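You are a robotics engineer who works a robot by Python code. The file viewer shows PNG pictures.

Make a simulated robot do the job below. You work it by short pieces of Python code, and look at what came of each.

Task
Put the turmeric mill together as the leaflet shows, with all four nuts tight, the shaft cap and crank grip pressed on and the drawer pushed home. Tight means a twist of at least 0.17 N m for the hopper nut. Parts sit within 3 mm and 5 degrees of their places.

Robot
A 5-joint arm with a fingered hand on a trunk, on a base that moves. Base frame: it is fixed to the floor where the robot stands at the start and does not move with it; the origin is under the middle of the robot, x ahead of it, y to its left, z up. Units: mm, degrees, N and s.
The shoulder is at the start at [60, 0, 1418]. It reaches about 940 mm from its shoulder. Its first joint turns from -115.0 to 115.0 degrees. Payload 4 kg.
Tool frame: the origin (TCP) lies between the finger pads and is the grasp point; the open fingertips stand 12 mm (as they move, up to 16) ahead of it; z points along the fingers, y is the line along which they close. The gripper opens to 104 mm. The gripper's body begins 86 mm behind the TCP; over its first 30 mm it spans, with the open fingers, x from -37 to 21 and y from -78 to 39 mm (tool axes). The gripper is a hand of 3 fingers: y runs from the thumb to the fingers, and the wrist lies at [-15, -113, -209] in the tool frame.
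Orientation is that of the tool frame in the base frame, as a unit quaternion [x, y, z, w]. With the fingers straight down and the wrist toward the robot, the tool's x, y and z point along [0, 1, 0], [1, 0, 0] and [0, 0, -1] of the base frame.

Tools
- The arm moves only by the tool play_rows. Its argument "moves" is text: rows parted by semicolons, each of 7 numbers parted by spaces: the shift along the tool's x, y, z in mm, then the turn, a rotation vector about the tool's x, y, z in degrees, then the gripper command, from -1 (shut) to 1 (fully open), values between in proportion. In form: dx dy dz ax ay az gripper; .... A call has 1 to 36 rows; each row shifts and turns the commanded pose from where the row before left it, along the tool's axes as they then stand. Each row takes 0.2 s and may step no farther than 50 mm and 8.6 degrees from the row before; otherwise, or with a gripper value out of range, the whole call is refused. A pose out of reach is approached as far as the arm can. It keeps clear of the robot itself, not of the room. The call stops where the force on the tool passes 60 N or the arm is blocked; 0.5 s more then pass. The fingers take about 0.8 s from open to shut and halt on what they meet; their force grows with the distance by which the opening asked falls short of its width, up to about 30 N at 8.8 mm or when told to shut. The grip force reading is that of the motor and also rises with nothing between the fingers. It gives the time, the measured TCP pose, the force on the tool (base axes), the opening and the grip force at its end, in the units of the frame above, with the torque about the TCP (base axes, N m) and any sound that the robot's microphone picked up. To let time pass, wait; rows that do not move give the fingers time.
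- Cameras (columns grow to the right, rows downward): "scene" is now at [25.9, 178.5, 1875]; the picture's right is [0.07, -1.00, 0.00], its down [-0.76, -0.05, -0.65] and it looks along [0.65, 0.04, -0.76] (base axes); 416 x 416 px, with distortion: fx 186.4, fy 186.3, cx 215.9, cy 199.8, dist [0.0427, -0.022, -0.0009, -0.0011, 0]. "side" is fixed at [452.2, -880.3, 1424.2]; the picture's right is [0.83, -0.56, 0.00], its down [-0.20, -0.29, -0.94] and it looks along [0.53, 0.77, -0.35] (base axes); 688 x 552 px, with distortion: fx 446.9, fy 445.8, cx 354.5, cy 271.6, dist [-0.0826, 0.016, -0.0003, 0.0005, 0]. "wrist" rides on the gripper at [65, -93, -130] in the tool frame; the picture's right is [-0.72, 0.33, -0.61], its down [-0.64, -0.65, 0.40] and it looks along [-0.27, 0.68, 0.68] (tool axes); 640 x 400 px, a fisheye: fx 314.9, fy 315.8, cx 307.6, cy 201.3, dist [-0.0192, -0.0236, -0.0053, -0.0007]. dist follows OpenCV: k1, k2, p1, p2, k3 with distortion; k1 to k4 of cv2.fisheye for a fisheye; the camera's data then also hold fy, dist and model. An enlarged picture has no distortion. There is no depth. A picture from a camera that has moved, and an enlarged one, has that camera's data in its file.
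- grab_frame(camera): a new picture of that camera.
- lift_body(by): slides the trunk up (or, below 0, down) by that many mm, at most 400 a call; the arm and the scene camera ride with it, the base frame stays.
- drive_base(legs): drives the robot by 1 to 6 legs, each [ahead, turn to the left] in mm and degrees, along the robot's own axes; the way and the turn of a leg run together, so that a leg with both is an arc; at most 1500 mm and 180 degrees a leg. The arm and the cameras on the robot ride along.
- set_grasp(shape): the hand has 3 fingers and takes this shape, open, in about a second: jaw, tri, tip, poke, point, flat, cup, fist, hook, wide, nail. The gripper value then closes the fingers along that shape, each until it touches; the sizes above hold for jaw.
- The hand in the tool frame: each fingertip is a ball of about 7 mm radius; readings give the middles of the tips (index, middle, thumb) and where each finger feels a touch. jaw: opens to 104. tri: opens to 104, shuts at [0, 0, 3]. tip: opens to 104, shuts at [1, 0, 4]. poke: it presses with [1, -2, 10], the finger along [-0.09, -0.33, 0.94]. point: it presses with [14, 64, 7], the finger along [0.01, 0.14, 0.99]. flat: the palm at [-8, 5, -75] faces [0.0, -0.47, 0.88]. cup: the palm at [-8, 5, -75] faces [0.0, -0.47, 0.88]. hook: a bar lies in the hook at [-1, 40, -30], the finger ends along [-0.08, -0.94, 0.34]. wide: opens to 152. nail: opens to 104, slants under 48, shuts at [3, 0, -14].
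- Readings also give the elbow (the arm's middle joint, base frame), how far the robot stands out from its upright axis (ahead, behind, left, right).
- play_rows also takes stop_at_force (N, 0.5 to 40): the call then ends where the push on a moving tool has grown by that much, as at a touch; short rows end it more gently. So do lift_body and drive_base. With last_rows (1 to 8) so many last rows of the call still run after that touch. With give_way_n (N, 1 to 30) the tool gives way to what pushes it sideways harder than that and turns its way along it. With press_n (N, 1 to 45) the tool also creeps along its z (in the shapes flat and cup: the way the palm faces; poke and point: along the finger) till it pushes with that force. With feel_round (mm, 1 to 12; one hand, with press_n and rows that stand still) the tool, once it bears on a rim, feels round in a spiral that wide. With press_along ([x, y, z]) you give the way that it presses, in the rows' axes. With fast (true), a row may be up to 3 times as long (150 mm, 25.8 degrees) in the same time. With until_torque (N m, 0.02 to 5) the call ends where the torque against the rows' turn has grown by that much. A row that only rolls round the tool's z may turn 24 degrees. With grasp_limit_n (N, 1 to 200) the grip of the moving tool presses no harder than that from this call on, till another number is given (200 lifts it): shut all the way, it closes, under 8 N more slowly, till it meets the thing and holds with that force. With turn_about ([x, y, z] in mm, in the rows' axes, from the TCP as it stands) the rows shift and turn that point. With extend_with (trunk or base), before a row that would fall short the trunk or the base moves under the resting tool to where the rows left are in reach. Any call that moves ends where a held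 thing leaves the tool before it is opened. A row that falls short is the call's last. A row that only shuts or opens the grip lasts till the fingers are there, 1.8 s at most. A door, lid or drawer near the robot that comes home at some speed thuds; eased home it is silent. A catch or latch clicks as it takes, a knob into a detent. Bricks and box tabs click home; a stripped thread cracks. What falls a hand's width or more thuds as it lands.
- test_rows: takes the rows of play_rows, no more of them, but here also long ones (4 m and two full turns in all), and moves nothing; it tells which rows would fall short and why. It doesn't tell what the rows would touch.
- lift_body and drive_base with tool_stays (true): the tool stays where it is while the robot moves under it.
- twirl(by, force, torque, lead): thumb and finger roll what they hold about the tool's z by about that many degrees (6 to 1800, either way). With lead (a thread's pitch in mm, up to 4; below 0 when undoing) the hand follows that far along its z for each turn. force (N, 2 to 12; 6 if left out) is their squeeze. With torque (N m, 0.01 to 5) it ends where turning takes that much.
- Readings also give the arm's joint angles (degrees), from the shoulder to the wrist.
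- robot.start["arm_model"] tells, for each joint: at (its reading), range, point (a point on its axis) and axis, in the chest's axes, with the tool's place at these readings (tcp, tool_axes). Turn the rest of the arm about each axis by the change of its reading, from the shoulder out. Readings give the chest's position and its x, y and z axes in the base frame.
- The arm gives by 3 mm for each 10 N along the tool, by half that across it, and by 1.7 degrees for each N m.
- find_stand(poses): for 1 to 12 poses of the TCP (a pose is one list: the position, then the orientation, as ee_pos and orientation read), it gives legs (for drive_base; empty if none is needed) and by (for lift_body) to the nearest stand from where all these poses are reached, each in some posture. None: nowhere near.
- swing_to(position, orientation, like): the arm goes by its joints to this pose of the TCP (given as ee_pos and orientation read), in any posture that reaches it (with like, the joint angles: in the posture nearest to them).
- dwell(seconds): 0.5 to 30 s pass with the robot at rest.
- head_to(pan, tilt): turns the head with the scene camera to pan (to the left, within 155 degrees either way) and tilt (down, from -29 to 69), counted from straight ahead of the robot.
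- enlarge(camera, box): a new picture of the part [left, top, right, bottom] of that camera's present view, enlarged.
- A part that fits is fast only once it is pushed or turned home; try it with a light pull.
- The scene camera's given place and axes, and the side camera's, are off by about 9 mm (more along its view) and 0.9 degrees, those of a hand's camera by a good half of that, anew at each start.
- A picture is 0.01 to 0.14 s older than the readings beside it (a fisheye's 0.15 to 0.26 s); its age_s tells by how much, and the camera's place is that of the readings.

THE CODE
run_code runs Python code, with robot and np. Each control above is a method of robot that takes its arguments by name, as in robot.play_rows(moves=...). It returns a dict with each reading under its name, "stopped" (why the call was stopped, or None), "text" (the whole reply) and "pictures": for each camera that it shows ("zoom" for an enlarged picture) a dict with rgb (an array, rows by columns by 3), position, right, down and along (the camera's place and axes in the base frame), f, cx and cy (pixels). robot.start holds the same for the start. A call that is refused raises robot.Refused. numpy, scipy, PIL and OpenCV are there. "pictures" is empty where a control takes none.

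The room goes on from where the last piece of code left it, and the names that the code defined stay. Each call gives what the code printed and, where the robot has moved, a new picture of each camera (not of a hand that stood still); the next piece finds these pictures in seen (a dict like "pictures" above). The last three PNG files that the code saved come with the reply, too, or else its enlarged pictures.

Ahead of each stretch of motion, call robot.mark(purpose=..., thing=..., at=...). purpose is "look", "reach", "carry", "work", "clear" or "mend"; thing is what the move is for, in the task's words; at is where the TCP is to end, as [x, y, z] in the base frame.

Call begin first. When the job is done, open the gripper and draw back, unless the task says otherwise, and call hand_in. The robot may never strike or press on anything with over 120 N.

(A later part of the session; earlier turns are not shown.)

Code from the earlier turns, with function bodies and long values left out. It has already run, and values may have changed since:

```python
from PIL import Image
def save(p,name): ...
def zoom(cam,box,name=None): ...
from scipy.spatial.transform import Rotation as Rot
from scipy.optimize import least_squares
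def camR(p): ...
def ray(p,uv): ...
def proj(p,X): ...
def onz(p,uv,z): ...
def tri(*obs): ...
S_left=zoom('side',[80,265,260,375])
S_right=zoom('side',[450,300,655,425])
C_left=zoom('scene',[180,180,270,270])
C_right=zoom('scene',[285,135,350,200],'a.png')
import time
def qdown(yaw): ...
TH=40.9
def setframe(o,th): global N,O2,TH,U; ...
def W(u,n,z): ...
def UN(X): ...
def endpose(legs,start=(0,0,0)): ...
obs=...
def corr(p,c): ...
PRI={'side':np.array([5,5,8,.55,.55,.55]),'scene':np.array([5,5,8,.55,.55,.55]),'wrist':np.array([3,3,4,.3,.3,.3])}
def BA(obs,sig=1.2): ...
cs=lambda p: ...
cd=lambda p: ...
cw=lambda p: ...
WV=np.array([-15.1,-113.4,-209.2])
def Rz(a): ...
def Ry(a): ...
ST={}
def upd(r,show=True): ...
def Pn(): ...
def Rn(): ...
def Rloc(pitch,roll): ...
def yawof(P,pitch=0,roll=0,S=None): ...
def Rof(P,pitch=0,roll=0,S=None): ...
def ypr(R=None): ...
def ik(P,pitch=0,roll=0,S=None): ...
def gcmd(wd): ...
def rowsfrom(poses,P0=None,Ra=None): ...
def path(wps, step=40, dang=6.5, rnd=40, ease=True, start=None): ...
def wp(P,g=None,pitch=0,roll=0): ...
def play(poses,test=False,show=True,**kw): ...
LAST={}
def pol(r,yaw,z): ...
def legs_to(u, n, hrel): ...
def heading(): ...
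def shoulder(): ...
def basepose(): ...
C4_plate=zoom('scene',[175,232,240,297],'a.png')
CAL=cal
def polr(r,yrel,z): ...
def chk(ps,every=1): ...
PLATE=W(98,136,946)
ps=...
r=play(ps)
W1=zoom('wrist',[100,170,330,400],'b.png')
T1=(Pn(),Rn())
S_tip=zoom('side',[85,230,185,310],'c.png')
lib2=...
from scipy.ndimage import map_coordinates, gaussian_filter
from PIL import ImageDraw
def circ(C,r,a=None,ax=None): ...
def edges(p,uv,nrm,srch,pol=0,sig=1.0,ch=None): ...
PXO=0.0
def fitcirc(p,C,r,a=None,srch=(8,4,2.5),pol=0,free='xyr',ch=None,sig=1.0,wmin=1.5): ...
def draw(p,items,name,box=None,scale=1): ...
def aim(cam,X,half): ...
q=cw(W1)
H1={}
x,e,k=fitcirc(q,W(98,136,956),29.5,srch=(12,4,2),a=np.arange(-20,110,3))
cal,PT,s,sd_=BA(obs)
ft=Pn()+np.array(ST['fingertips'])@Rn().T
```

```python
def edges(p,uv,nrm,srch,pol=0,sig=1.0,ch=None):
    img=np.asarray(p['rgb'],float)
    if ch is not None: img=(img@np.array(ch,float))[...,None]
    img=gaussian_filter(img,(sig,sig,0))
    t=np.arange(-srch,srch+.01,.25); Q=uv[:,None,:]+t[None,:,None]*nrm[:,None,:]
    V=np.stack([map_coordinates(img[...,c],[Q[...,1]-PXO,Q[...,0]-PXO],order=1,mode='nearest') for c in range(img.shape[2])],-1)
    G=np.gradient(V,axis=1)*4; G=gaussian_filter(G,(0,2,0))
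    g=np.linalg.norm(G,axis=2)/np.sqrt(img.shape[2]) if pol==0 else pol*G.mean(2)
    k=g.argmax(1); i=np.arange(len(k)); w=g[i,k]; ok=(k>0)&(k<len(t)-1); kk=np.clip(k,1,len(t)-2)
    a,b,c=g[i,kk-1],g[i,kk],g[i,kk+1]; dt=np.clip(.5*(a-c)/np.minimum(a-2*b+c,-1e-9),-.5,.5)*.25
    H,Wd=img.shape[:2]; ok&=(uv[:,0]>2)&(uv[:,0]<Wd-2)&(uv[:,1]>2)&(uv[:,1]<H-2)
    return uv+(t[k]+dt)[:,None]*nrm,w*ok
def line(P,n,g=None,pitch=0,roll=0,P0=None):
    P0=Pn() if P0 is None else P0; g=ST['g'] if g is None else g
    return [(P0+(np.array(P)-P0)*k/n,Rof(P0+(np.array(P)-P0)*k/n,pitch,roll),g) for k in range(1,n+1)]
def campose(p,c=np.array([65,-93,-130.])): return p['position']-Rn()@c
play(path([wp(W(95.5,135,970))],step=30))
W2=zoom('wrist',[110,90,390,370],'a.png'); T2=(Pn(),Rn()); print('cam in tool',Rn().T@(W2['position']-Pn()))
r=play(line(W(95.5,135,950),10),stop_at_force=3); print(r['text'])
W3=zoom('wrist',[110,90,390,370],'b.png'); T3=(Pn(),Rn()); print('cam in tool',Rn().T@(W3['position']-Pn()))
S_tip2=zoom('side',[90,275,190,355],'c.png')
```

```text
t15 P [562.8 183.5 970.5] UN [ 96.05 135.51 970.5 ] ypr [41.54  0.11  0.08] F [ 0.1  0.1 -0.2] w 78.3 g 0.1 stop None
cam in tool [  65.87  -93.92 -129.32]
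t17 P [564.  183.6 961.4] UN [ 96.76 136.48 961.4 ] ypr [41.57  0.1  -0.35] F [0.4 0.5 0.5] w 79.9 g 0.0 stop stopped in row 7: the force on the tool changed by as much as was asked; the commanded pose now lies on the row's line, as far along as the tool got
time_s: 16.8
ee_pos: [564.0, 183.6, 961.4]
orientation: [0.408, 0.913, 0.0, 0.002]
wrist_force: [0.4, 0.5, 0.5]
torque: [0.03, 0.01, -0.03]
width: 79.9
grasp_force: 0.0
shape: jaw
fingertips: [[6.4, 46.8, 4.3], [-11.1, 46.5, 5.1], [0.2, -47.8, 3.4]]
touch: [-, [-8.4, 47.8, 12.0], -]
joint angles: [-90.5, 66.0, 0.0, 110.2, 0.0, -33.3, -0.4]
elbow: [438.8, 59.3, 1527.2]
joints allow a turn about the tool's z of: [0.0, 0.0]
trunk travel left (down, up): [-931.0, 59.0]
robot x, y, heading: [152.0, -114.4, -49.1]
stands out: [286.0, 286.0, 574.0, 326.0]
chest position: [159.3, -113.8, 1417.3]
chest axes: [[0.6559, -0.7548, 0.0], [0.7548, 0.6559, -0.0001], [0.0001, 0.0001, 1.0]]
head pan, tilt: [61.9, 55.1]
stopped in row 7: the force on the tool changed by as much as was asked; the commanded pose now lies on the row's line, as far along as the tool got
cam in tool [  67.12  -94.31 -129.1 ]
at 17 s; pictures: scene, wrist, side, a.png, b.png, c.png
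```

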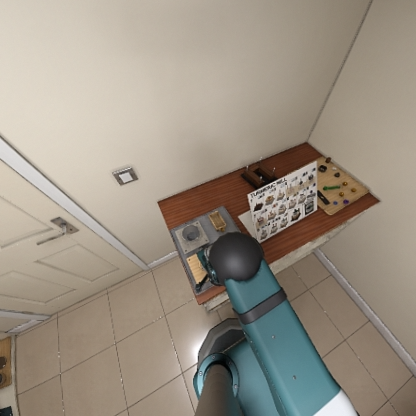

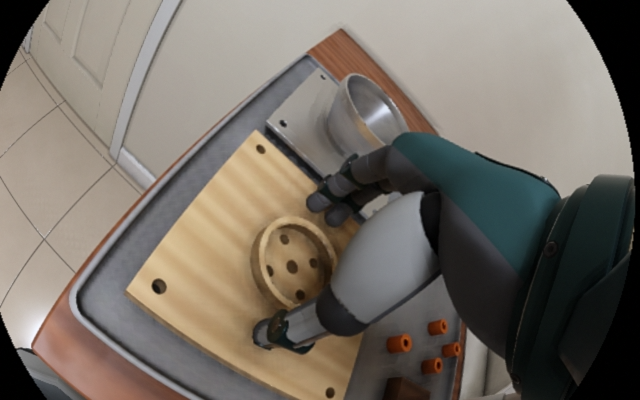

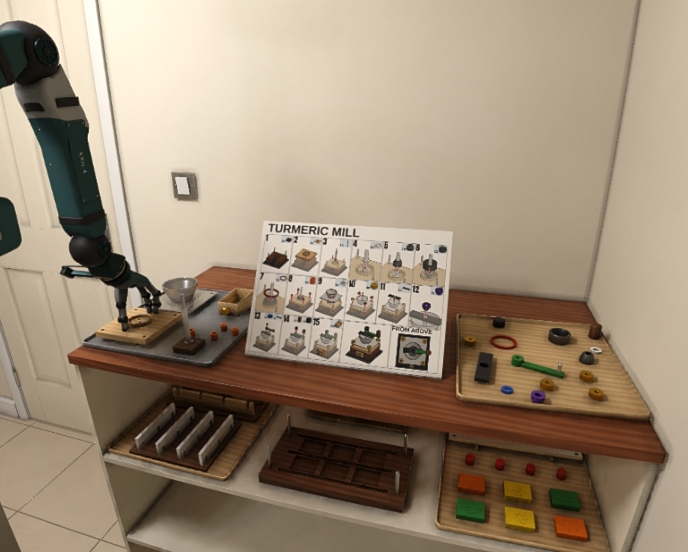

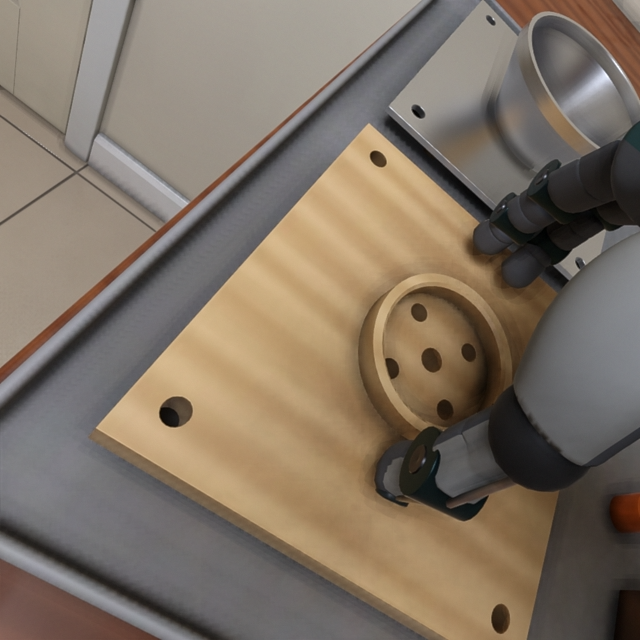

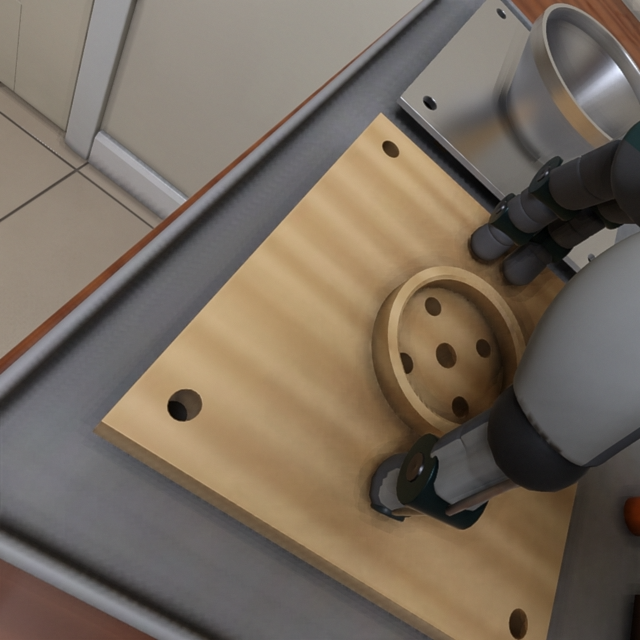

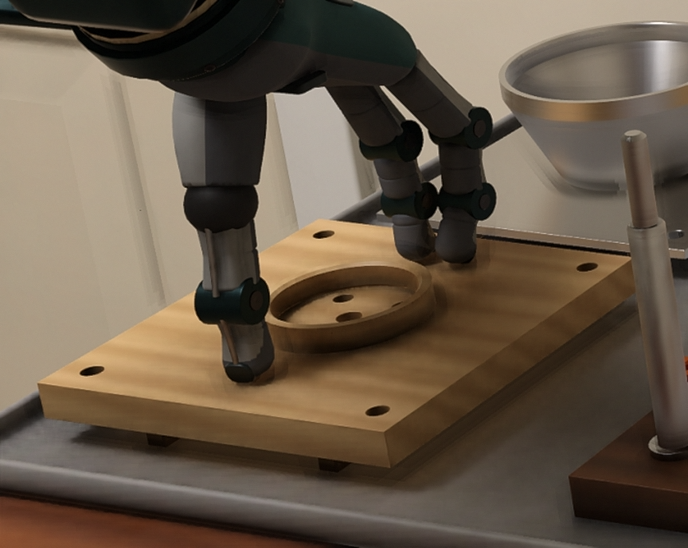

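```python
def holes(q,d,z,r=3.75):
    out={}
    for n,uv in d.items():
        x,e,k=fitcirc(q,onz(q,uv,z),r if n!='pC' else 4.35,pol=1,srch=(4,3,2)); out[n]=proj(q,x[:3])
    return out
H1=holes(cw(W1),dict(pNL=(198,301),pFL=(394,66),pFR=(580,210),pNR=(479,463),pC=(432,245)),946)
H2=holes(cw(W2),dict(pNL=(176,412),pFL=(378,159),pNR=(500,618),pC=(431,360)),946)
H3=holes(cw(W3),dict(pNL=(184,405),pFL=(390,149),pNR=(518,623),pC=(446,355)),946)
def sq(h): return dict(pNL=(-h,-h),pNR=(h,-h),pFR=(h,h),pFL=(-h,h),pC=(0,0))
def pnp(p,H,h=58.2):
    m=sq(h)
    def res(x):
        R=Rot.from_rotvec(np.radians(x[3:])).as_matrix()
        return np.concatenate([proj(p,x[:3]+R@(U*m[n][0]+N*m[n][1]))-H[n] for n in H])
    s=least_squares(res,np.r_[W(97,136,948),0,0,0]); return s.x,np.abs(s.fun).max()
for Wk,H,T in ((W1,H1,T1),(W2,H2,T2),(W3,H3,T3)):
    x,e=pnp(Wk,H); print(UN(x[:3]),x[3:],round(e,2),'| cam',UN(Wk['position']),'tcp',UN(T[0]))
    with np.printoptions(precision=4): print(T[1].T@camR(Wk))
```

```text
[ 98.22 142.02 939.61] [-0.19  0.28  0.68] 0.08 | cam [  34.33   43.8  1174.9 ] tcp [  98.2   136.16 1046.5 ]
[[-0.7182 -0.6419 -0.2686]
 [ 0.3265 -0.6518  0.6845]
 [-0.6144  0.404   0.6777]]
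[ 98.81 141.33 942.12] [-0.12  0.31  0.64] 0.07 | cam [  30.98   40.87 1099.7 ] tcp [ 96.05 135.51 970.5 ]
[[-0.7192 -0.6409 -0.2682]
 [ 0.3271 -0.6529  0.6832]
 [-0.613   0.4036  0.6792]]
[ 98.96 141.47 941.58] [-0.22  0.32  0.52] 0.02 | cam [  30.47   41.05 1090.1 ] tcp [ 96.76 136.48 961.4 ]
[[-0.7196 -0.6399 -0.2695]
 [ 0.3252 -0.6535  0.6835]
 [-0.6135  0.4042  0.6784]]
at 17 s; pictures: none, as the robot has not moved
```

```python
Rt_list=[T[1].T@camR(Wk) for Wk,T in ((W1,T1),(W2,T2),(W3,T3))]
RT0=Rot.from_matrix(Rt_list).mean().as_matrix()
tilt=Rot.from_rotvec(np.radians([-0.18,0.30,0.2])).as_matrix()
RT=T2[1].T@tilt.T@T2[1]@RT0
CT=np.array([65,-93,-130.])-9*RT[:,2]
def wcam(p,P=None,R=None):
    P=Pn() if P is None else P; R=Rn() if R is None else R
    q=dict(p); q['position']=P+R@CT; q['right'],q['down'],q['along']=(R@RT).T; return q
for Wk,H,T in ((W1,H1,T1),(W2,H2,T2),(W3,H3,T3)):
    x,e=pnp(wcam(Wk,*T),H,58); print(UN(x[:3]),x[3:],round(e,2),'in tool',T[1].T@(x[:3]-T[0]))
robot.mark(purpose='reach',thing='deck plate',at=list(Pn()))
def rel(d,n=1,g=None,**kw):
    return play(line(Pn()+np.array(d,float),n,g,*ypr()[1:]*kw.pop('keep',0)),**kw)
def grip(g,show=True,**kw):
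    r=robot.play_rows(moves='0 0 0 0 0 0 %.3f'%g,**kw); ST['g']=g; LAST['r']=r; upd(r,show); print('tips',ST['fingertips'],'touch',r.get('touch')); return r
upd(robot.play_rows(moves='0 0 -0.7 0 0 0 %.3f'%gcmd(68)))
r=grip(-1,grasp_limit_n=16)
W4=zoom('wrist',[110,90,390,370],'a.png'); T4=(Pn(),Rn())
S4=zoom('side',[90,275,190,355],'b.png')
```

```text
[ 95.06 136.01 948.83] [-0.01  0.04  0.42] 0.08 in tool [ 2.96 -0.07 97.68]
[ 97.67 136.53 950.21] [ 0.08 -0.05  0.42] 0.07 in tool [-1.65  0.97 20.29]
[ 98.84 136.95 949.73] [-0.06  0.02  0.4 ] 0.02 in tool [-2.04  0.42 11.68]
t18 P [561.7 183.4 961.7] UN [ 95.4  134.62 961.7 ] ypr [41.5  -0.01 -0.43] F [0.6 0.2 0.5] w 67.1 g 0.1 stop None
t19 P [561.7 183.5 961.6] UN [ 95.32 134.68 961.6 ] ypr [41.5  -0.01 -0.43] F [0.2 0.8 0. ] w 49.2 g 16.2 stop None
tips [[6.5, 32.0, 3.2], [-10.6, 32.3, 4.5], [-0.1, -32.9, 3.6]] touch [[5.7, 28.0, 4.2], [-9.8, 26.5, 4.2], [-0.4, -27.6, 2.1]]
at 19 s; pictures: scene, wrist, side, a.png, b.png
```

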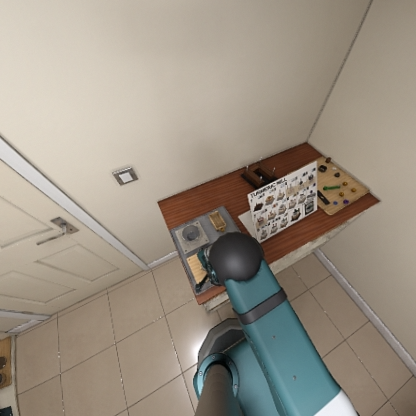

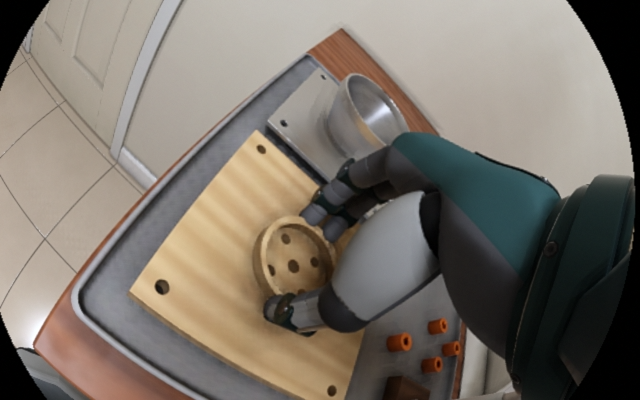

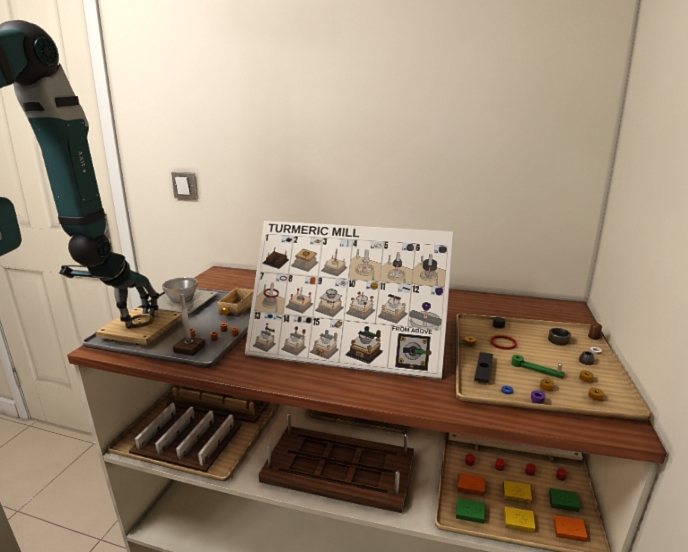

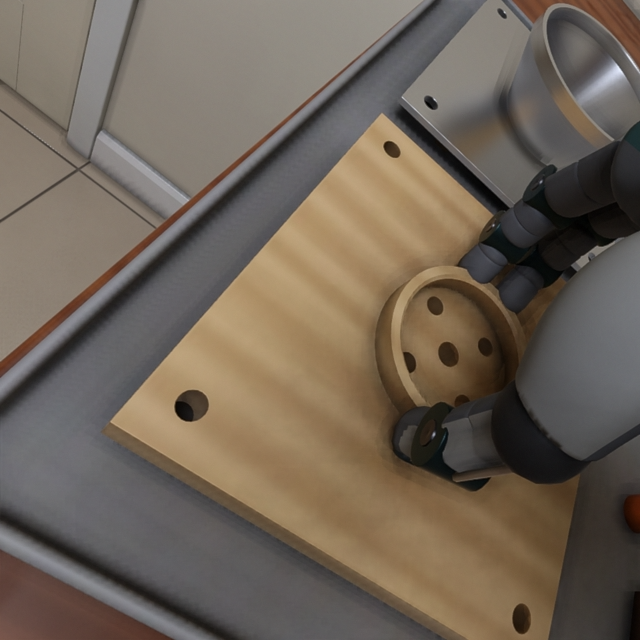

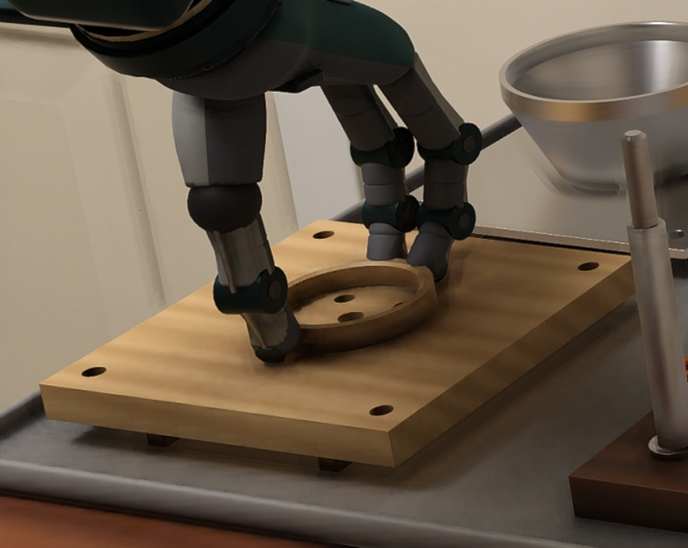

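```python
robot.mark(purpose='carry',thing='deck plate',at=list(W(658,493,992)))
r=upd(robot.play_rows(moves='0 0 -3 0 0 0 -1; 0 0 -7 0 0 0 -1; 0 0 -10 0 0 0 -1; 0 0 -10 0 0 0 -1; 0 0 -5 0 0 0 -1'))
print(r['fingertips'],r.get('touch'))
W5=zoom('wrist',[110,90,390,370],'a.png'); T5=(Pn(),Rn())
S5=zoom('side',[90,275,190,355],'b.png')
for Wk,T in ((W4,T4),(W5,T5)):
    q=wcam(Wk,*T); H=holes(q,dict(pNL=(191,405),pFL=(392,149),pNR=(521,618),pC=(448,354)),T[0][2]-12)
    x,e=pnp(q,H,58); print(UN(x[:3]),x[3:],round(e,2),'in tool',T[1].T@(x[:3]-T[0]),'yaw rel tool',TH+x[5]-ypr(T[1])[0])
```

```text
t21 P [562.  184.8 997. ] UN [ 94.54 135.76 997.  ] ypr [41.5  -0.01 -0.43] F [-0.1 -0.8 -2.2] w 48.2 g 16.1 stop None
[[6.5, 32.0, 3.2], [-10.6, 32.3, 4.5], [-0.1, -32.9, 3.6]] [[5.4, 26.8, 3.9], [-10.3, 26.7, 4.7], [-0.8, -29.5, 3.7]]
[ 98.35 136.58 949.27] [-0.11 -0.03  0.87] 0.06 in tool [-3.    1.86 12.34] yaw rel tool 0.41930791555461155
[ 97.64 137.04 984.33] [0.66 0.76 1.05] 0.04 in tool [-3.06  1.23 12.69] yaw rel tool 0.6052770624018677
at 21 s; pictures: scene, wrist, side, a.png, b.png
```

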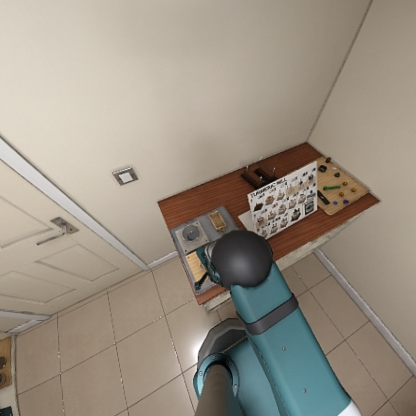

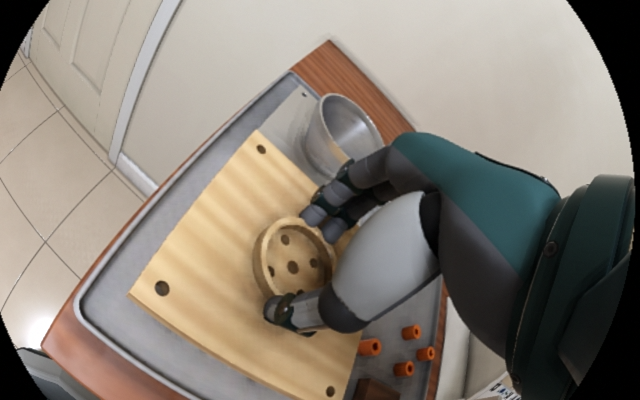

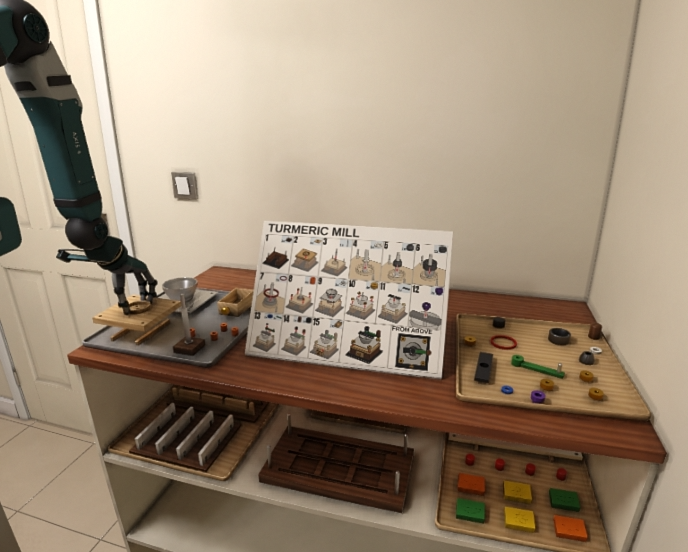

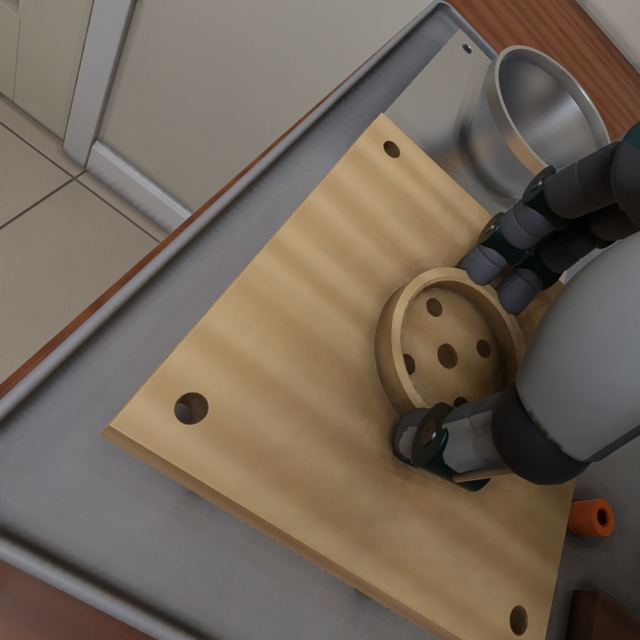

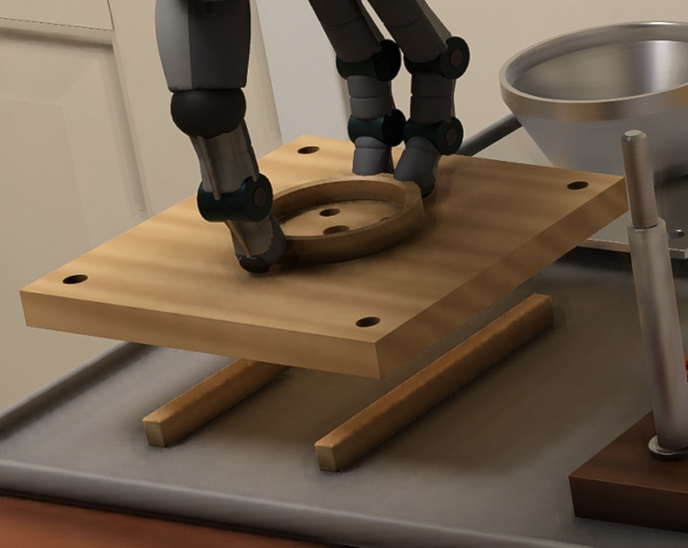

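```python
r=play(path([wp(W(96,135,1262),g=-1)],step=35))
print(r.get('touch'))
legs=[[float(783-72-UN([*basepose()[:2],0])[0]),0.0],[float(np.pi/2*68),90.0]]
e=endpose(legs,basepose()); print(legs,UN([e[0],e[1],0]),e[2]-TH)
legs[0][0]+=783-UN([e[0],e[1],0])[0]
e=endpose(legs,basepose()); print(legs,UN([e[0],e[1],0]),e[2]-TH)
legs=[[float(a),float(b)] for a,b in legs]
r=upd(robot.drive_base(legs=legs)); print(r['text'])
r=upd(robot.head_to(pan=-8,tilt=52)); print(UN([*basepose()[:2],0]),basepose()[2]-TH,UN(shoulder()))
```

```text
t23 P [ 563.   181.2 1263.1] UN [  97.91  134.15 1263.1 ] ypr [41.36  0.04 -0.6 ] F [-0.2 -0.2 -2.4] w 48.4 g 16.3 stop None
[[4.2, 26.9, 4.2], [-10.4, 27.3, 4.1], [-0.6, -29.5, 3.0]]
[[655.7560764717845, 0.0], [106.81415022205297, 90.0]] [ 779.08 -296.36    0.  ] -0.06695188153631193
[[np.float64(659.6771105287274), 0.0], [106.81415022205297, 90.0]] [ 783.   -296.37    0.  ] -0.06695188153631193
t31 P [ 384.2 -210.7 1261.9] UN [ 275.99 -258.07 1261.9 ] ypr [131.77  -0.12  -0.53] F [-0.4  0.  -2.1] w 47.3 g 15.9 stop None
time_s: 30.6
ee_pos: [384.2, -210.7, 1261.9]
orientation: [-0.36, 0.933, 0.0, 0.003]
wrist_force: [-0.4, 0.0, -2.1]
torque: [0.01, 0.02, 0.0]
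width: 47.3
grasp_force: 15.9
shape: jaw
fingertips: [[6.0, 30.8, 3.8], [-10.6, 32.3, 3.5], [-0.9, -33.2, 2.7]]
touch: [[5.4, 27.7, 3.7], [-10.7, 26.5, 4.2], [-1.7, -27.5, 2.9]]
joint angles: [-90.4, 17.9, 0.0, 124.5, 0.0, 0.5, -0.5]
elbow: [633.1, -468.5, 1732.1]
trunk travel left (down, up): [-931.0, 59.0]
robot x, y, heading: [684.0, -609.9, 41.4]
stands out: [286.0, 286.0, 565.0, 326.0]
chest position: [682.9, -610.7, 1418.0]
chest axes: [[0.7485, 0.6631, 0.0001], [-0.6631, 0.7485, -0.0003], [-0.0003, 0.0001, 1.0]]
head pan, tilt: [61.9, 55.1]
t32 P [ 384.1 -210.7 1261.9] UN [ 275.93 -258.15 1261.9 ] ypr [131.77  -0.12  -0.53] F [-0.2  0.3 -1.1] w 47.5 g 16.4 stop None
[ 773.79 -295.42    0.  ] 0.48122215540965385 [ 773.29 -235.42 1418.  ]
at 32 s; pictures: scene, wrist, side
```

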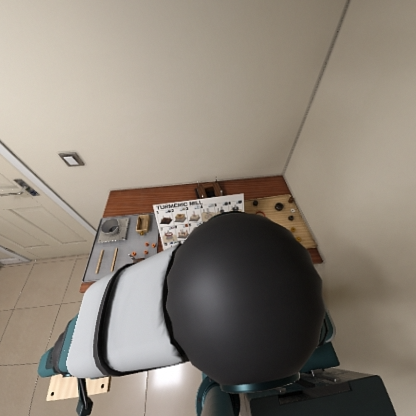

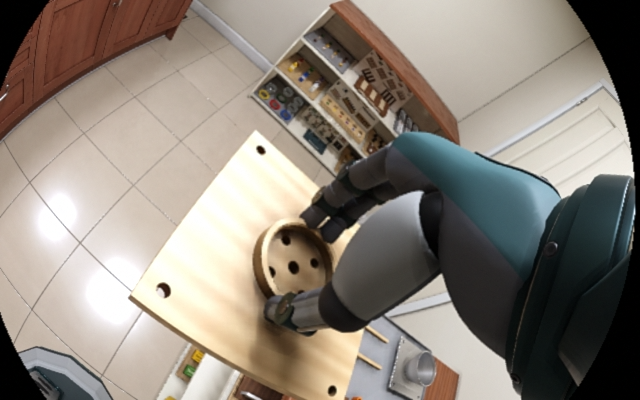

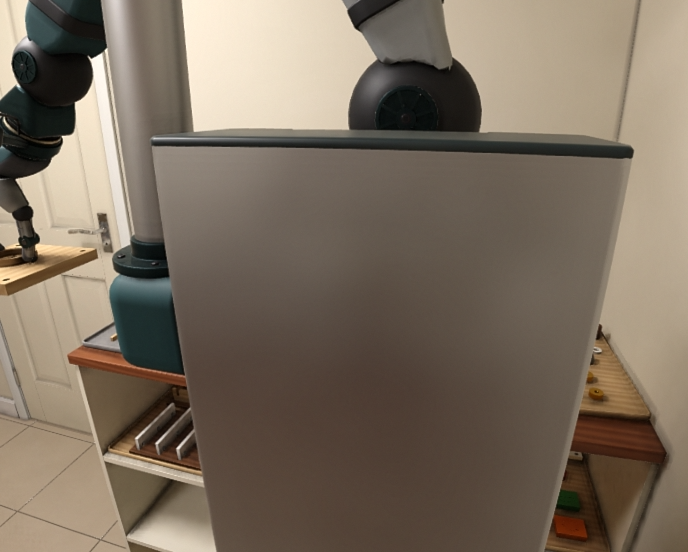

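```python
C5_base=zoom('scene',[185,168,235,218],'a.png')
C5_right=zoom('scene',[240,185,320,265],'b.png')
C5_left=zoom('scene',[95,205,175,285],'c.png')
print(UN(C5_base['position']),C5_base['f'])
```

```text
[ 612.53 -275.63 1870.9 ] 1552.8
at 32 s; pictures: a.png, b.png, c.png
```

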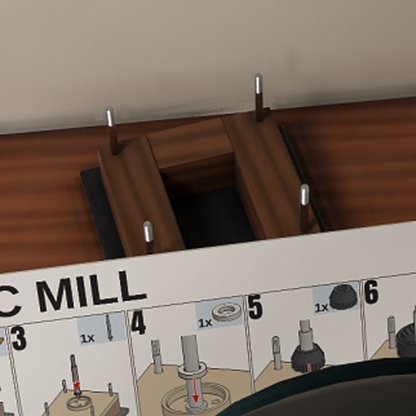

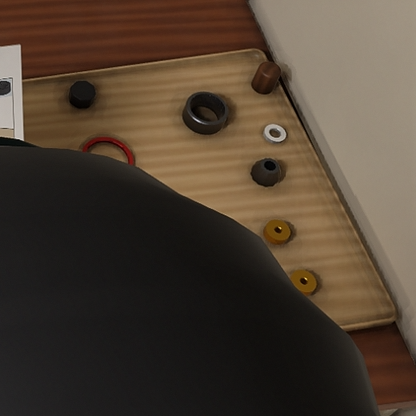

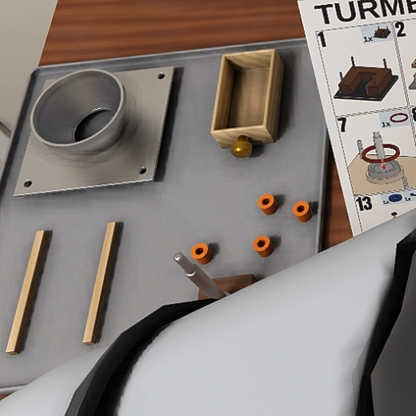

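```python
for n,uv in dict(sBL=(109.5,109),sBR=(258.5,75),sFR=(304.5,186.5),sFL=(148.5,222.5)).items(): obs[n].append(('scene',C5_base,uv))
for n,uv in dict(washer=(275,132),nut2=(278,230),nut3=(305,280)).items(): obs[n].append(('scene',C5_right,uv))
obs['lTR'].append(('scene',C5_right,(21,44)))
for n,uv in dict(hopNL=(28,184),sp1=(262.5,242.5),sp2=(267,201),sp3=(302,208),knob=(242,149),shaft=(179,257)).items(): obs[n].append(('scene',C5_left,uv))
obs['cone']=[('side',S_right,(449,239)),('scene',C_right,(189,138)),('scene',C5_right,(269,165))]
obs['sp0']=[('side',S_left,(433,303)),('scene',C_left,(278,193)),('scene',C5_left,(200,250)),('scene',C4_plate,(337.5,118))]
obs['cap']=[('side',S_right,(157,127)),('scene',C5_right,(84,91))]
obs['ringb']=[('side',S_right,(356,170)),('scene',C5_right,(208,108))]
obs['grip']=[('side',S_right,(477,147)),('scene',C_right,(131,72)),('scene',C5_right,(269,69))]
obs['pin']=[('side',S_right,(358,272)),('scene',C_right,(210,183))]
obs['hub']=[('side',S_right,(219,250)),('scene',C_right,(146,205))]
for n in ('pNL','pFL','pNR'): obs[n].append(('wrist',W2,H2[n])); obs[n].append(('wrist',W3,H3[n]))
def BA2(obs,sig=1.0):
    names=list(obs); cams=list(CAL); grp={}
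    for n in names:
        for c,p,uv in obs[n]:
            if c!='side': grp.setdefault(tuple(p['position']),len(grp))
    X0=[tri(*[(corr(p,CAL[c]),uv) for c,p,uv in obs[n]])[0] for n in names]; G=len(grp); o=18+6*G
    sg=np.array([.8,.8,.8,.08,.08,.08])
    def res(x):
        cal={c:x[6*i:6*i+6] for i,c in enumerate(cams)}; gs=x[18:o].reshape(-1,6); out=[cal[c]/PRI[c] for c in cams]+[(gs/sg).ravel()]
        X={n:x[o+3*j:o+3+3*j] for j,n in enumerate(names)}; cache={}
        for n in names:
            for c,p,uv in obs[n]:
                if id(p) not in cache: cache[id(p)]=corr(p,cal[c]+(gs[grp[tuple(p['position'])]] if c!='side' else 0))
                out.append((proj(cache[id(p)],X[n])-uv)/sig)
        out.append([(X[n][2]-949.4)/.8 for n in ('pNL','pFL','pFR','pNR')])
        for L in (('pNL','pFL','pFR','pNR'),('sBL','sBR','sFR','sFL')):
            out.append([(np.linalg.norm(X[L[i]]-X[L[i-1]])-116)/.3 for i in range(4)]+[(X[L[i]][2]-X[L[i-1]][2])/.3 for i in range(3)]+[(np.linalg.norm(X[L[0]]-X[L[2]])-np.linalg.norm(X[L[1]]-X[L[3]]))/.3])
        return np.concatenate(out)
    s=least_squares(res,np.r_[np.concatenate([CAL[c] for c in cams]),np.zeros(6*G),np.ravel(X0)],loss='soft_l1',f_scale=2,max_nfev=15)
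    return {c:s.x[6*i:6*i+6] for i,c in enumerate(cams)},{n:s.x[o+3*j:o+3+3*j] for j,n in enumerate(names)},s
t0=time.time(); cal,PT,s=BA2(obs); CAL=cal; print(cal,time.time()-t0)
for n in PT: print(n,UN(PT[n]))
Sx=np.array([UN(PT[n]) for n in ('sFL','sFR','sBR','sBL')]); c=Sx.mean(0); d=(Sx[1]-Sx[0]+Sx[2]-Sx[3]); e=(Sx[3]-Sx[0]+Sx[2]-Sx[1])
print(c,np.degrees(np.arctan2(d[1],d[0])),np.degrees(np.arctan2(-e[0],e[1])))
```

```text
{'side': array([ 2.13, -0.67, -1.71,  0.38,  0.16, -0.02]), 'scene': array([ 3.07, -3.91,  7.47, -0.47, -1.13, -0.14]), 'wrist': array([  0.26,  -0.71, -10.04,   0.05,   0.13,   0.12])} 27.127908945083618
pNL [ 38.32  76.83 949.38]
pNR [154.39  77.77 949.42]
pFR [153.38 193.78 949.25]
pFL [ 37.34 192.79 949.32]
shaft [ 257.81   94.92 1055.08]
sp1 [288.08 150.12 940.05]
sp2 [287.54 194.94 939.86]
sp3 [324.13 182.6  940.16]
hopNL [ 38.27 245.28 938.66]
knob [256.12 255.92 943.43]
lTL [ 381.2   260.69 1183.41]
lTR [ 801.65  275.26 1183.46]
lBR [807.81 125.03 922.3 ]
lBL [386.12 110.14 922.64]
purple [984.31  87.66 937.69]
blue [932.43 110.89 927.03]
nut1 [1007.15  137.7   935.53]
nut2 [1088.69  185.36  935.68]
nut3 [1094.47  126.44  935.01]
washer [1136.87  313.68  925.74]
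sBL [ 586.59  540.09 1018.78]
sBR [ 700.85  560.35 1018.83]
sFR [ 721.05  446.13 1018.9 ]
sFL [ 606.81  426.01 1018.88]
cone [1105.36  262.45  941.42]
sp0 [227.63 149.91 940.94]
cap [926.62 388.96 940.59]
ringb [1061.28  343.95  944.77]
grip [1147.81  384.61  953.91]
pin [1036.73  189.99  949.73]
hub [958.4  217.01 937.68]
[ 653.83  493.14 1018.85] 10.019699311093538 10.039589041509029
at 32 s; pictures: none, as the robot has not moved
```

```python
LEAF=[PT[n].copy() for n in ('lBL','lBR','lTR','lTL')]
a_,b_=np.meshgrid(np.linspace(0,1,60),np.linspace(0,1,25))
LP=(LEAF[0]+a_[...,None]*(LEAF[1]-LEAF[0])+b_[...,None]*(LEAF[3]-LEAF[0])).reshape(-1,3)
def segd(Q,a,b):
    t=np.clip((Q-a)@(b-a)/max(((b-a)**2).sum(),1e-9),0,1); return np.linalg.norm(Q-a-t[:,None]*(b-a),axis=1).min()
def clear(P,R,S=None,held=(25,30)):
    S=shoulder() if S is None else S; w=P+R@WV; y=ypr(R); j,D=ik(P,y[1],y[2],S)
    if j is None: return -999,'reach'
    up=np.radians(96.53-12.83-j[1]); e=S+341.4*np.array([np.cos(up)*np.cos(np.radians(y[0])),np.cos(up)*np.sin(np.radians(y[0])),np.sin(up)])
    T=lambda v:P+R@np.array(v,float)
    caps={'wrist':(w,w,41),'fore':(w+(e-w)*.15,e,48),'body':(w,T([-10,-40,-110]),45),'palm':(T([-5,-40,-100]),T([-5,30,-85]),32),'cam':(T([70,-105,-140]),T([20,-80,-150]),22),'thumb':(T([0,-40,-80]),T([0,-45,0]),16),'fing':(T([0,45,-70]),T([0,45,0]),26),'held':(T([0,0,0]),T([0,0,held[0]]),held[1])}
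    d={k:segd(LP,a,b)-r for k,(a,b,r) in caps.items()}; k=min(d,key=d.get); return d[k],k
def audit(ps,held=(25,30),S=None):
    cl=[clear(p[0],p[1],S,held) for p in ps]; i=int(np.argmin([c[0] for c in cl])); J=[ik(p[0],*ypr(p[1])[1:],S) for p in ps]; D=[j[1] for j in J]
    wall=min(min(613-UN(p[0]+p[1]@np.array([0,60,-40.]))[1],1205-UN(p[0]+p[1]@np.array([0,60,-40.]))[0])-20 for p in ps)
    print('rows',len(ps),'leaflet gap %.0f %s at'%cl[i],UN(ps[i][0]),'D %.0f..%.0f'%(min(D),max(D)),'wall %.0f'%wall)
    return cl[i][0]>5 and min(D)>272 and max(D)<694
MC=W(654,493,0); MY=10.0
ps=path([wp(polr(540,55,1262),g=-1,roll=-.5),wp(polr(690,18,1262),g=-1,roll=-1),wp(W(651,492,1230),g=-1,roll=-1.7),wp(W(651,492,1085),g=-1,roll=-1.7)],rnd=[150,100,60],step=40,dang=5)
ok=audit(ps,(20,100)); print(clear(W(651,492,990),Rof(W(651,492,990))))
if ok:
    r=play(ps); print(r.get('touch'),r['joint angles'])
    W6=zoom('wrist',[100,100,400,400],'a.png'); T6=(Pn(),Rn())
```

```text
rows 27 leaflet gap -41 held at [ 459.32  268.44 1262.  ] D 378..637 wall 42
(np.float64(32.41313240590134), 'fore')
at 32 s; pictures: none, as the robot has not moved
```

```python
def clear(P,R,S=None,held=(25,30)):
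    S=shoulder() if S is None else S; w=P+R@WV; y=ypr(R); j,D=ik(P,y[1],y[2],S)
    if j is None: return -999,'reach'
    up=np.radians(96.53-12.83-j[1]); e=S+341.4*np.array([np.cos(up)*np.cos(np.radians(y[0])),np.cos(up)*np.sin(np.radians(y[0])),np.sin(up)])
    T=lambda v:P+R@np.array(v,float)
    caps={'wrist':(w,w,41),'fore':(w+(e-w)*.15,e,48),'body':(w,T([-10,-40,-110]),45),'palm':(T([-5,-40,-100]),T([-5,30,-85]),32),'cam':(T([70,-105,-140]),T([20,-80,-150]),22),'thumb':(T([0,-40,-80]),T([0,-45,0]),16),'fing':(T([0,45,-70]),T([0,45,-8]),24)}
    d={k:segd(LP,a,b)-r for k,(a,b,r) in caps.items()}
    Q=LP-P; d['held']=np.hypot(np.maximum(np.hypot(Q[:,0],Q[:,1])-held[1],0),np.maximum(np.maximum(-Q[:,2]-held[0],Q[:,2]-20),0)).min()
    k=min(d,key=d.get); return d[k],k
ok=audit(ps,(30,100))
if ok:
    r=play(ps); print(r.get('touch'),r['joint angles'])
    W6=zoom('wrist',[100,100,400,400],'a.png'); T6=(Pn(),Rn())
```

```text
rows 27 leaflet gap 48 held at [ 524.1   365.33 1261.48] D 378..637 wall 42
t38 P [1193.7    2.4 1156.1] UN [ 646.98  492.3  1156.1 ] ypr [49.75 -0.11 -1.69] F [0.2 0.1 0.1] w 19.6 g 0.1 stop stopped in row 26: the held thing left the tool; the commanded pose is now the measured one
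None [-8.3, 62.2, 0.0, 63.6, 0.0, 17.3, -1.4]
at 38 s; pictures: scene, wrist, side, a.png
```

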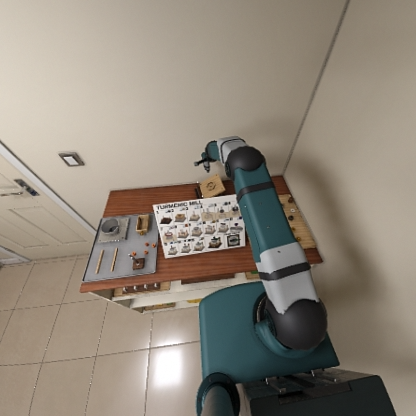

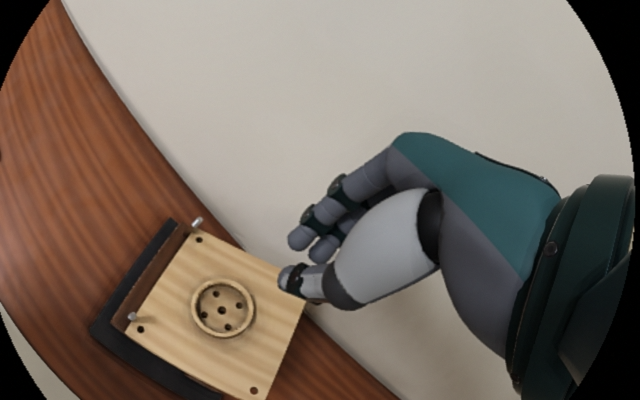

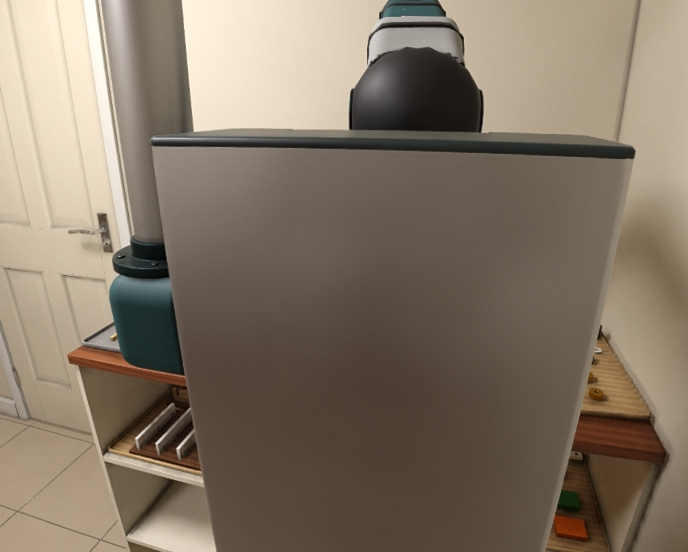

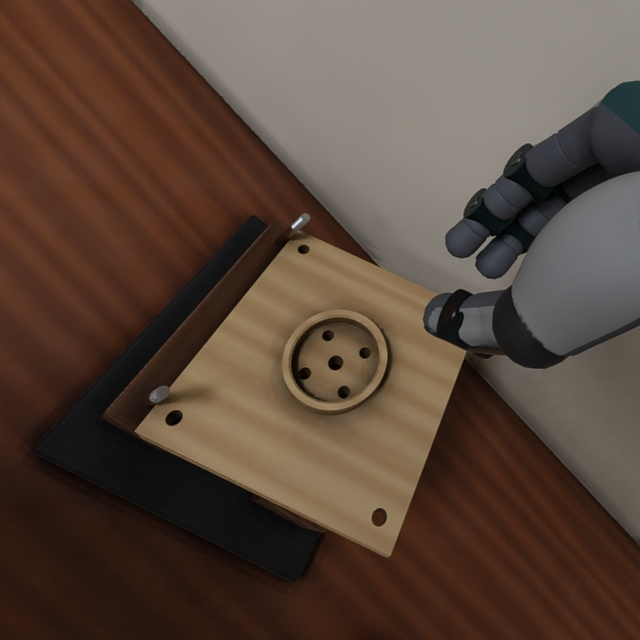

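```python
print(LAST['r']['text'])
W7=zoom('wrist',[80,200,320,400],'a.png'); q=wcam(W7)
C6=zoom('scene',[188,166,238,216],'b.png')
q6=wcam(W6)
H6=dict(pNL=(174,417),pFL=(303,249),pNR=(379,517),pC=(335,362))
x,e=pnp(q6,H6,58); print(UN(x[:3]),x[3:],x[3:]@U,x[3:]@N,e)
print(UN(onz(q6,(157,397),1018)),UN(onz(q6,(306,218),1018)))
```

```text
time_s: 38.0
ee_pos: [1193.7, 2.4, 1156.1]
orientation: [0.333, 0.943, -0.004, 0.008]
wrist_force: [0.2, 0.1, 0.1]
torque: [0.04, -0.01, 0.0]
width: 19.6
grasp_force: 0.1
shape: jaw
fingertips: [[6.8, 18.5, 3.4], [-11.4, 19.3, 3.7], [0.0, -17.8, 3.0]]
joint angles: [-8.3, 62.2, 0.0, 63.6, 0.0, 17.3, -1.4]
elbow: [933.7, -328.6, 1542.9]
joints allow a turn about the tool's z of: [0.0, 0.0]
trunk travel left (down, up): [-931.0, 59.0]
robot x, y, heading: [683.9, -610.0, 41.4]
stands out: [848.0, 286.0, 326.0, 326.0]
chest position: [681.9, -614.5, 1419.0]
chest axes: [[0.7485, 0.6631, 0.0011], [-0.6631, 0.7485, 0.0001], [-0.0008, -0.0008, 1.0]]
head pan, tilt: [-7.9, 52.0]
heard: thud
stopped in row 26: the held thing left the tool; the commanded pose is now the measured one
[ 526.34  272.99 1566.87] [-31.33  29.82 184.67] -43.06249350215662 -4.038201725793297 0.3995191962651461
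[ 608.69  423.77 1018.  ] [ 589.09  541.87 1018.  ]
at 38 s; pictures: a.png, b.png
```

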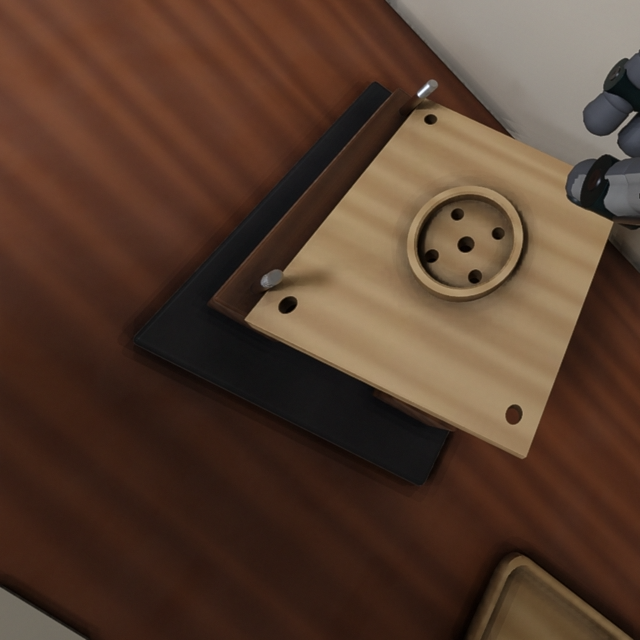

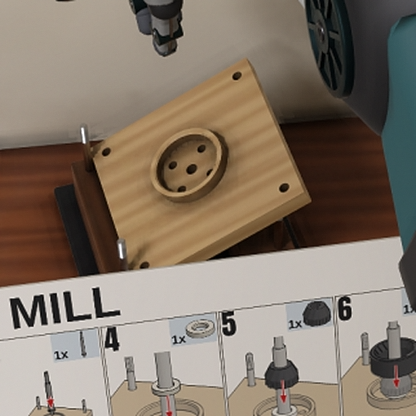

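```python
def pnp(p,H,h=58,x0=None):
    m=sq(h)
    def res(x):
        R=Rot.from_rotvec(np.radians(x[3:])).as_matrix()
        return np.concatenate([proj(p,x[:3]+R@(U*m[n][0]+N*m[n][1]))-H[n] for n in H])
    s=least_squares(res,np.r_[W(670,493,1000),0,0,10] if x0 is None else x0); return s.x,np.abs(s.fun).max()
H7=dict(pNL=(288,304.5),pFL=(431,119),pNR=(513.5,413.5),pC=(465.5,244))
x,e=pnp(q,H7,58,np.r_[W(670,493,1000),-20*N+[0,0,10]]); print(UN(x[:3]),x[3:]@U,x[3:]@N,x[5],e)
Rp=Rot.from_rotvec(np.radians(x[3:])).as_matrix(); PP=lambda a,b,c=0:x[:3]+Rp@(U*a+N*b+np.array([0,0,c]))
print('axes',[ (Rp@v@U,Rp@v@N,(Rp@v)[2]) for v in (U,N)])
for n,v in dict(frontmid=(0,-70,-7),backmid=(0,70,-7),NLb=(-70,-70,-14),FLb=(-70,70,-14),NRb=(70,-70,-14),FRb=(70,70,-14)).items(): print(n,UN(PP(*v)))
x2,e=pnp(cs(C6),dict(pNL=(144,266),pFL=(105,152),pNR=(284,187),pFR=(237,76),pC=(191,169)),58,x); print(UN(x2[:3]),x2[3:]@U,x2[3:]@N,x2[5],e)
outl=np.array([PP(a,b,c) for c in (0,-14) for a,b in [(-70,-70),(70,-70),(70,70),(-70,70)]])
draw(q,[outl],'a.png',scale=1.4)
print('studs',UN(onz(q,(270,279),1018)),UN(onz(q,(433,85),1018)))
robot.mark(purpose='mend',thing='deck plate',at=list(PP(0,0,-20)))
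r=upd(robot.set_grasp(shape='wide')); ST['g']=1.0; print(r['fingertips'])
zoom('wrist',[180,80,500,400],'b.png'); zoom('scene',[180,125,250,195],'c.png')
```

```text
[ 664.68  492.79 1015.09] 2.716431267282175 -26.430985239510953 9.727623740374117 0.3161454827863963
axes [(np.float64(0.8816205925387886), np.float64(0.15224683158135216), np.float64(0.4467281422576766)), (np.float64(-0.1736768517230861), np.float64(0.9847768407233324), np.float64(0.007136185993222028))]
frontmid [ 679.91  424.44 1008.32]
backmid [ 655.59  562.31 1009.32]
NLb [621.26 414.37 970.79]
FLb [596.95 552.24 971.79]
NRb [ 744.69  435.69 1033.33]
FRb [ 720.38  573.56 1034.33]
[ 662.48  487.35 1018.33] 1.6515912377581934 -25.104402942486285 9.998099709486404 0.3382498706480703
studs [ 607.97  424.8  1018.  ] [ 589.01  541.74 1018.  ]
t39 P [1194.1    2.7 1156.1] UN [ 647.02  492.8  1156.1 ] ypr [49.75 -0.11 -1.69] F [0.1 0.4 0.2] w 146.2 g 0.0 stop None
[[5.8, 80.3, -11.4], [-10.9, 80.9, -11.5], [-1.2, -81.2, -12.6]]
at 39 s; pictures: scene, wrist, side, a.png, b.png, c.png
```

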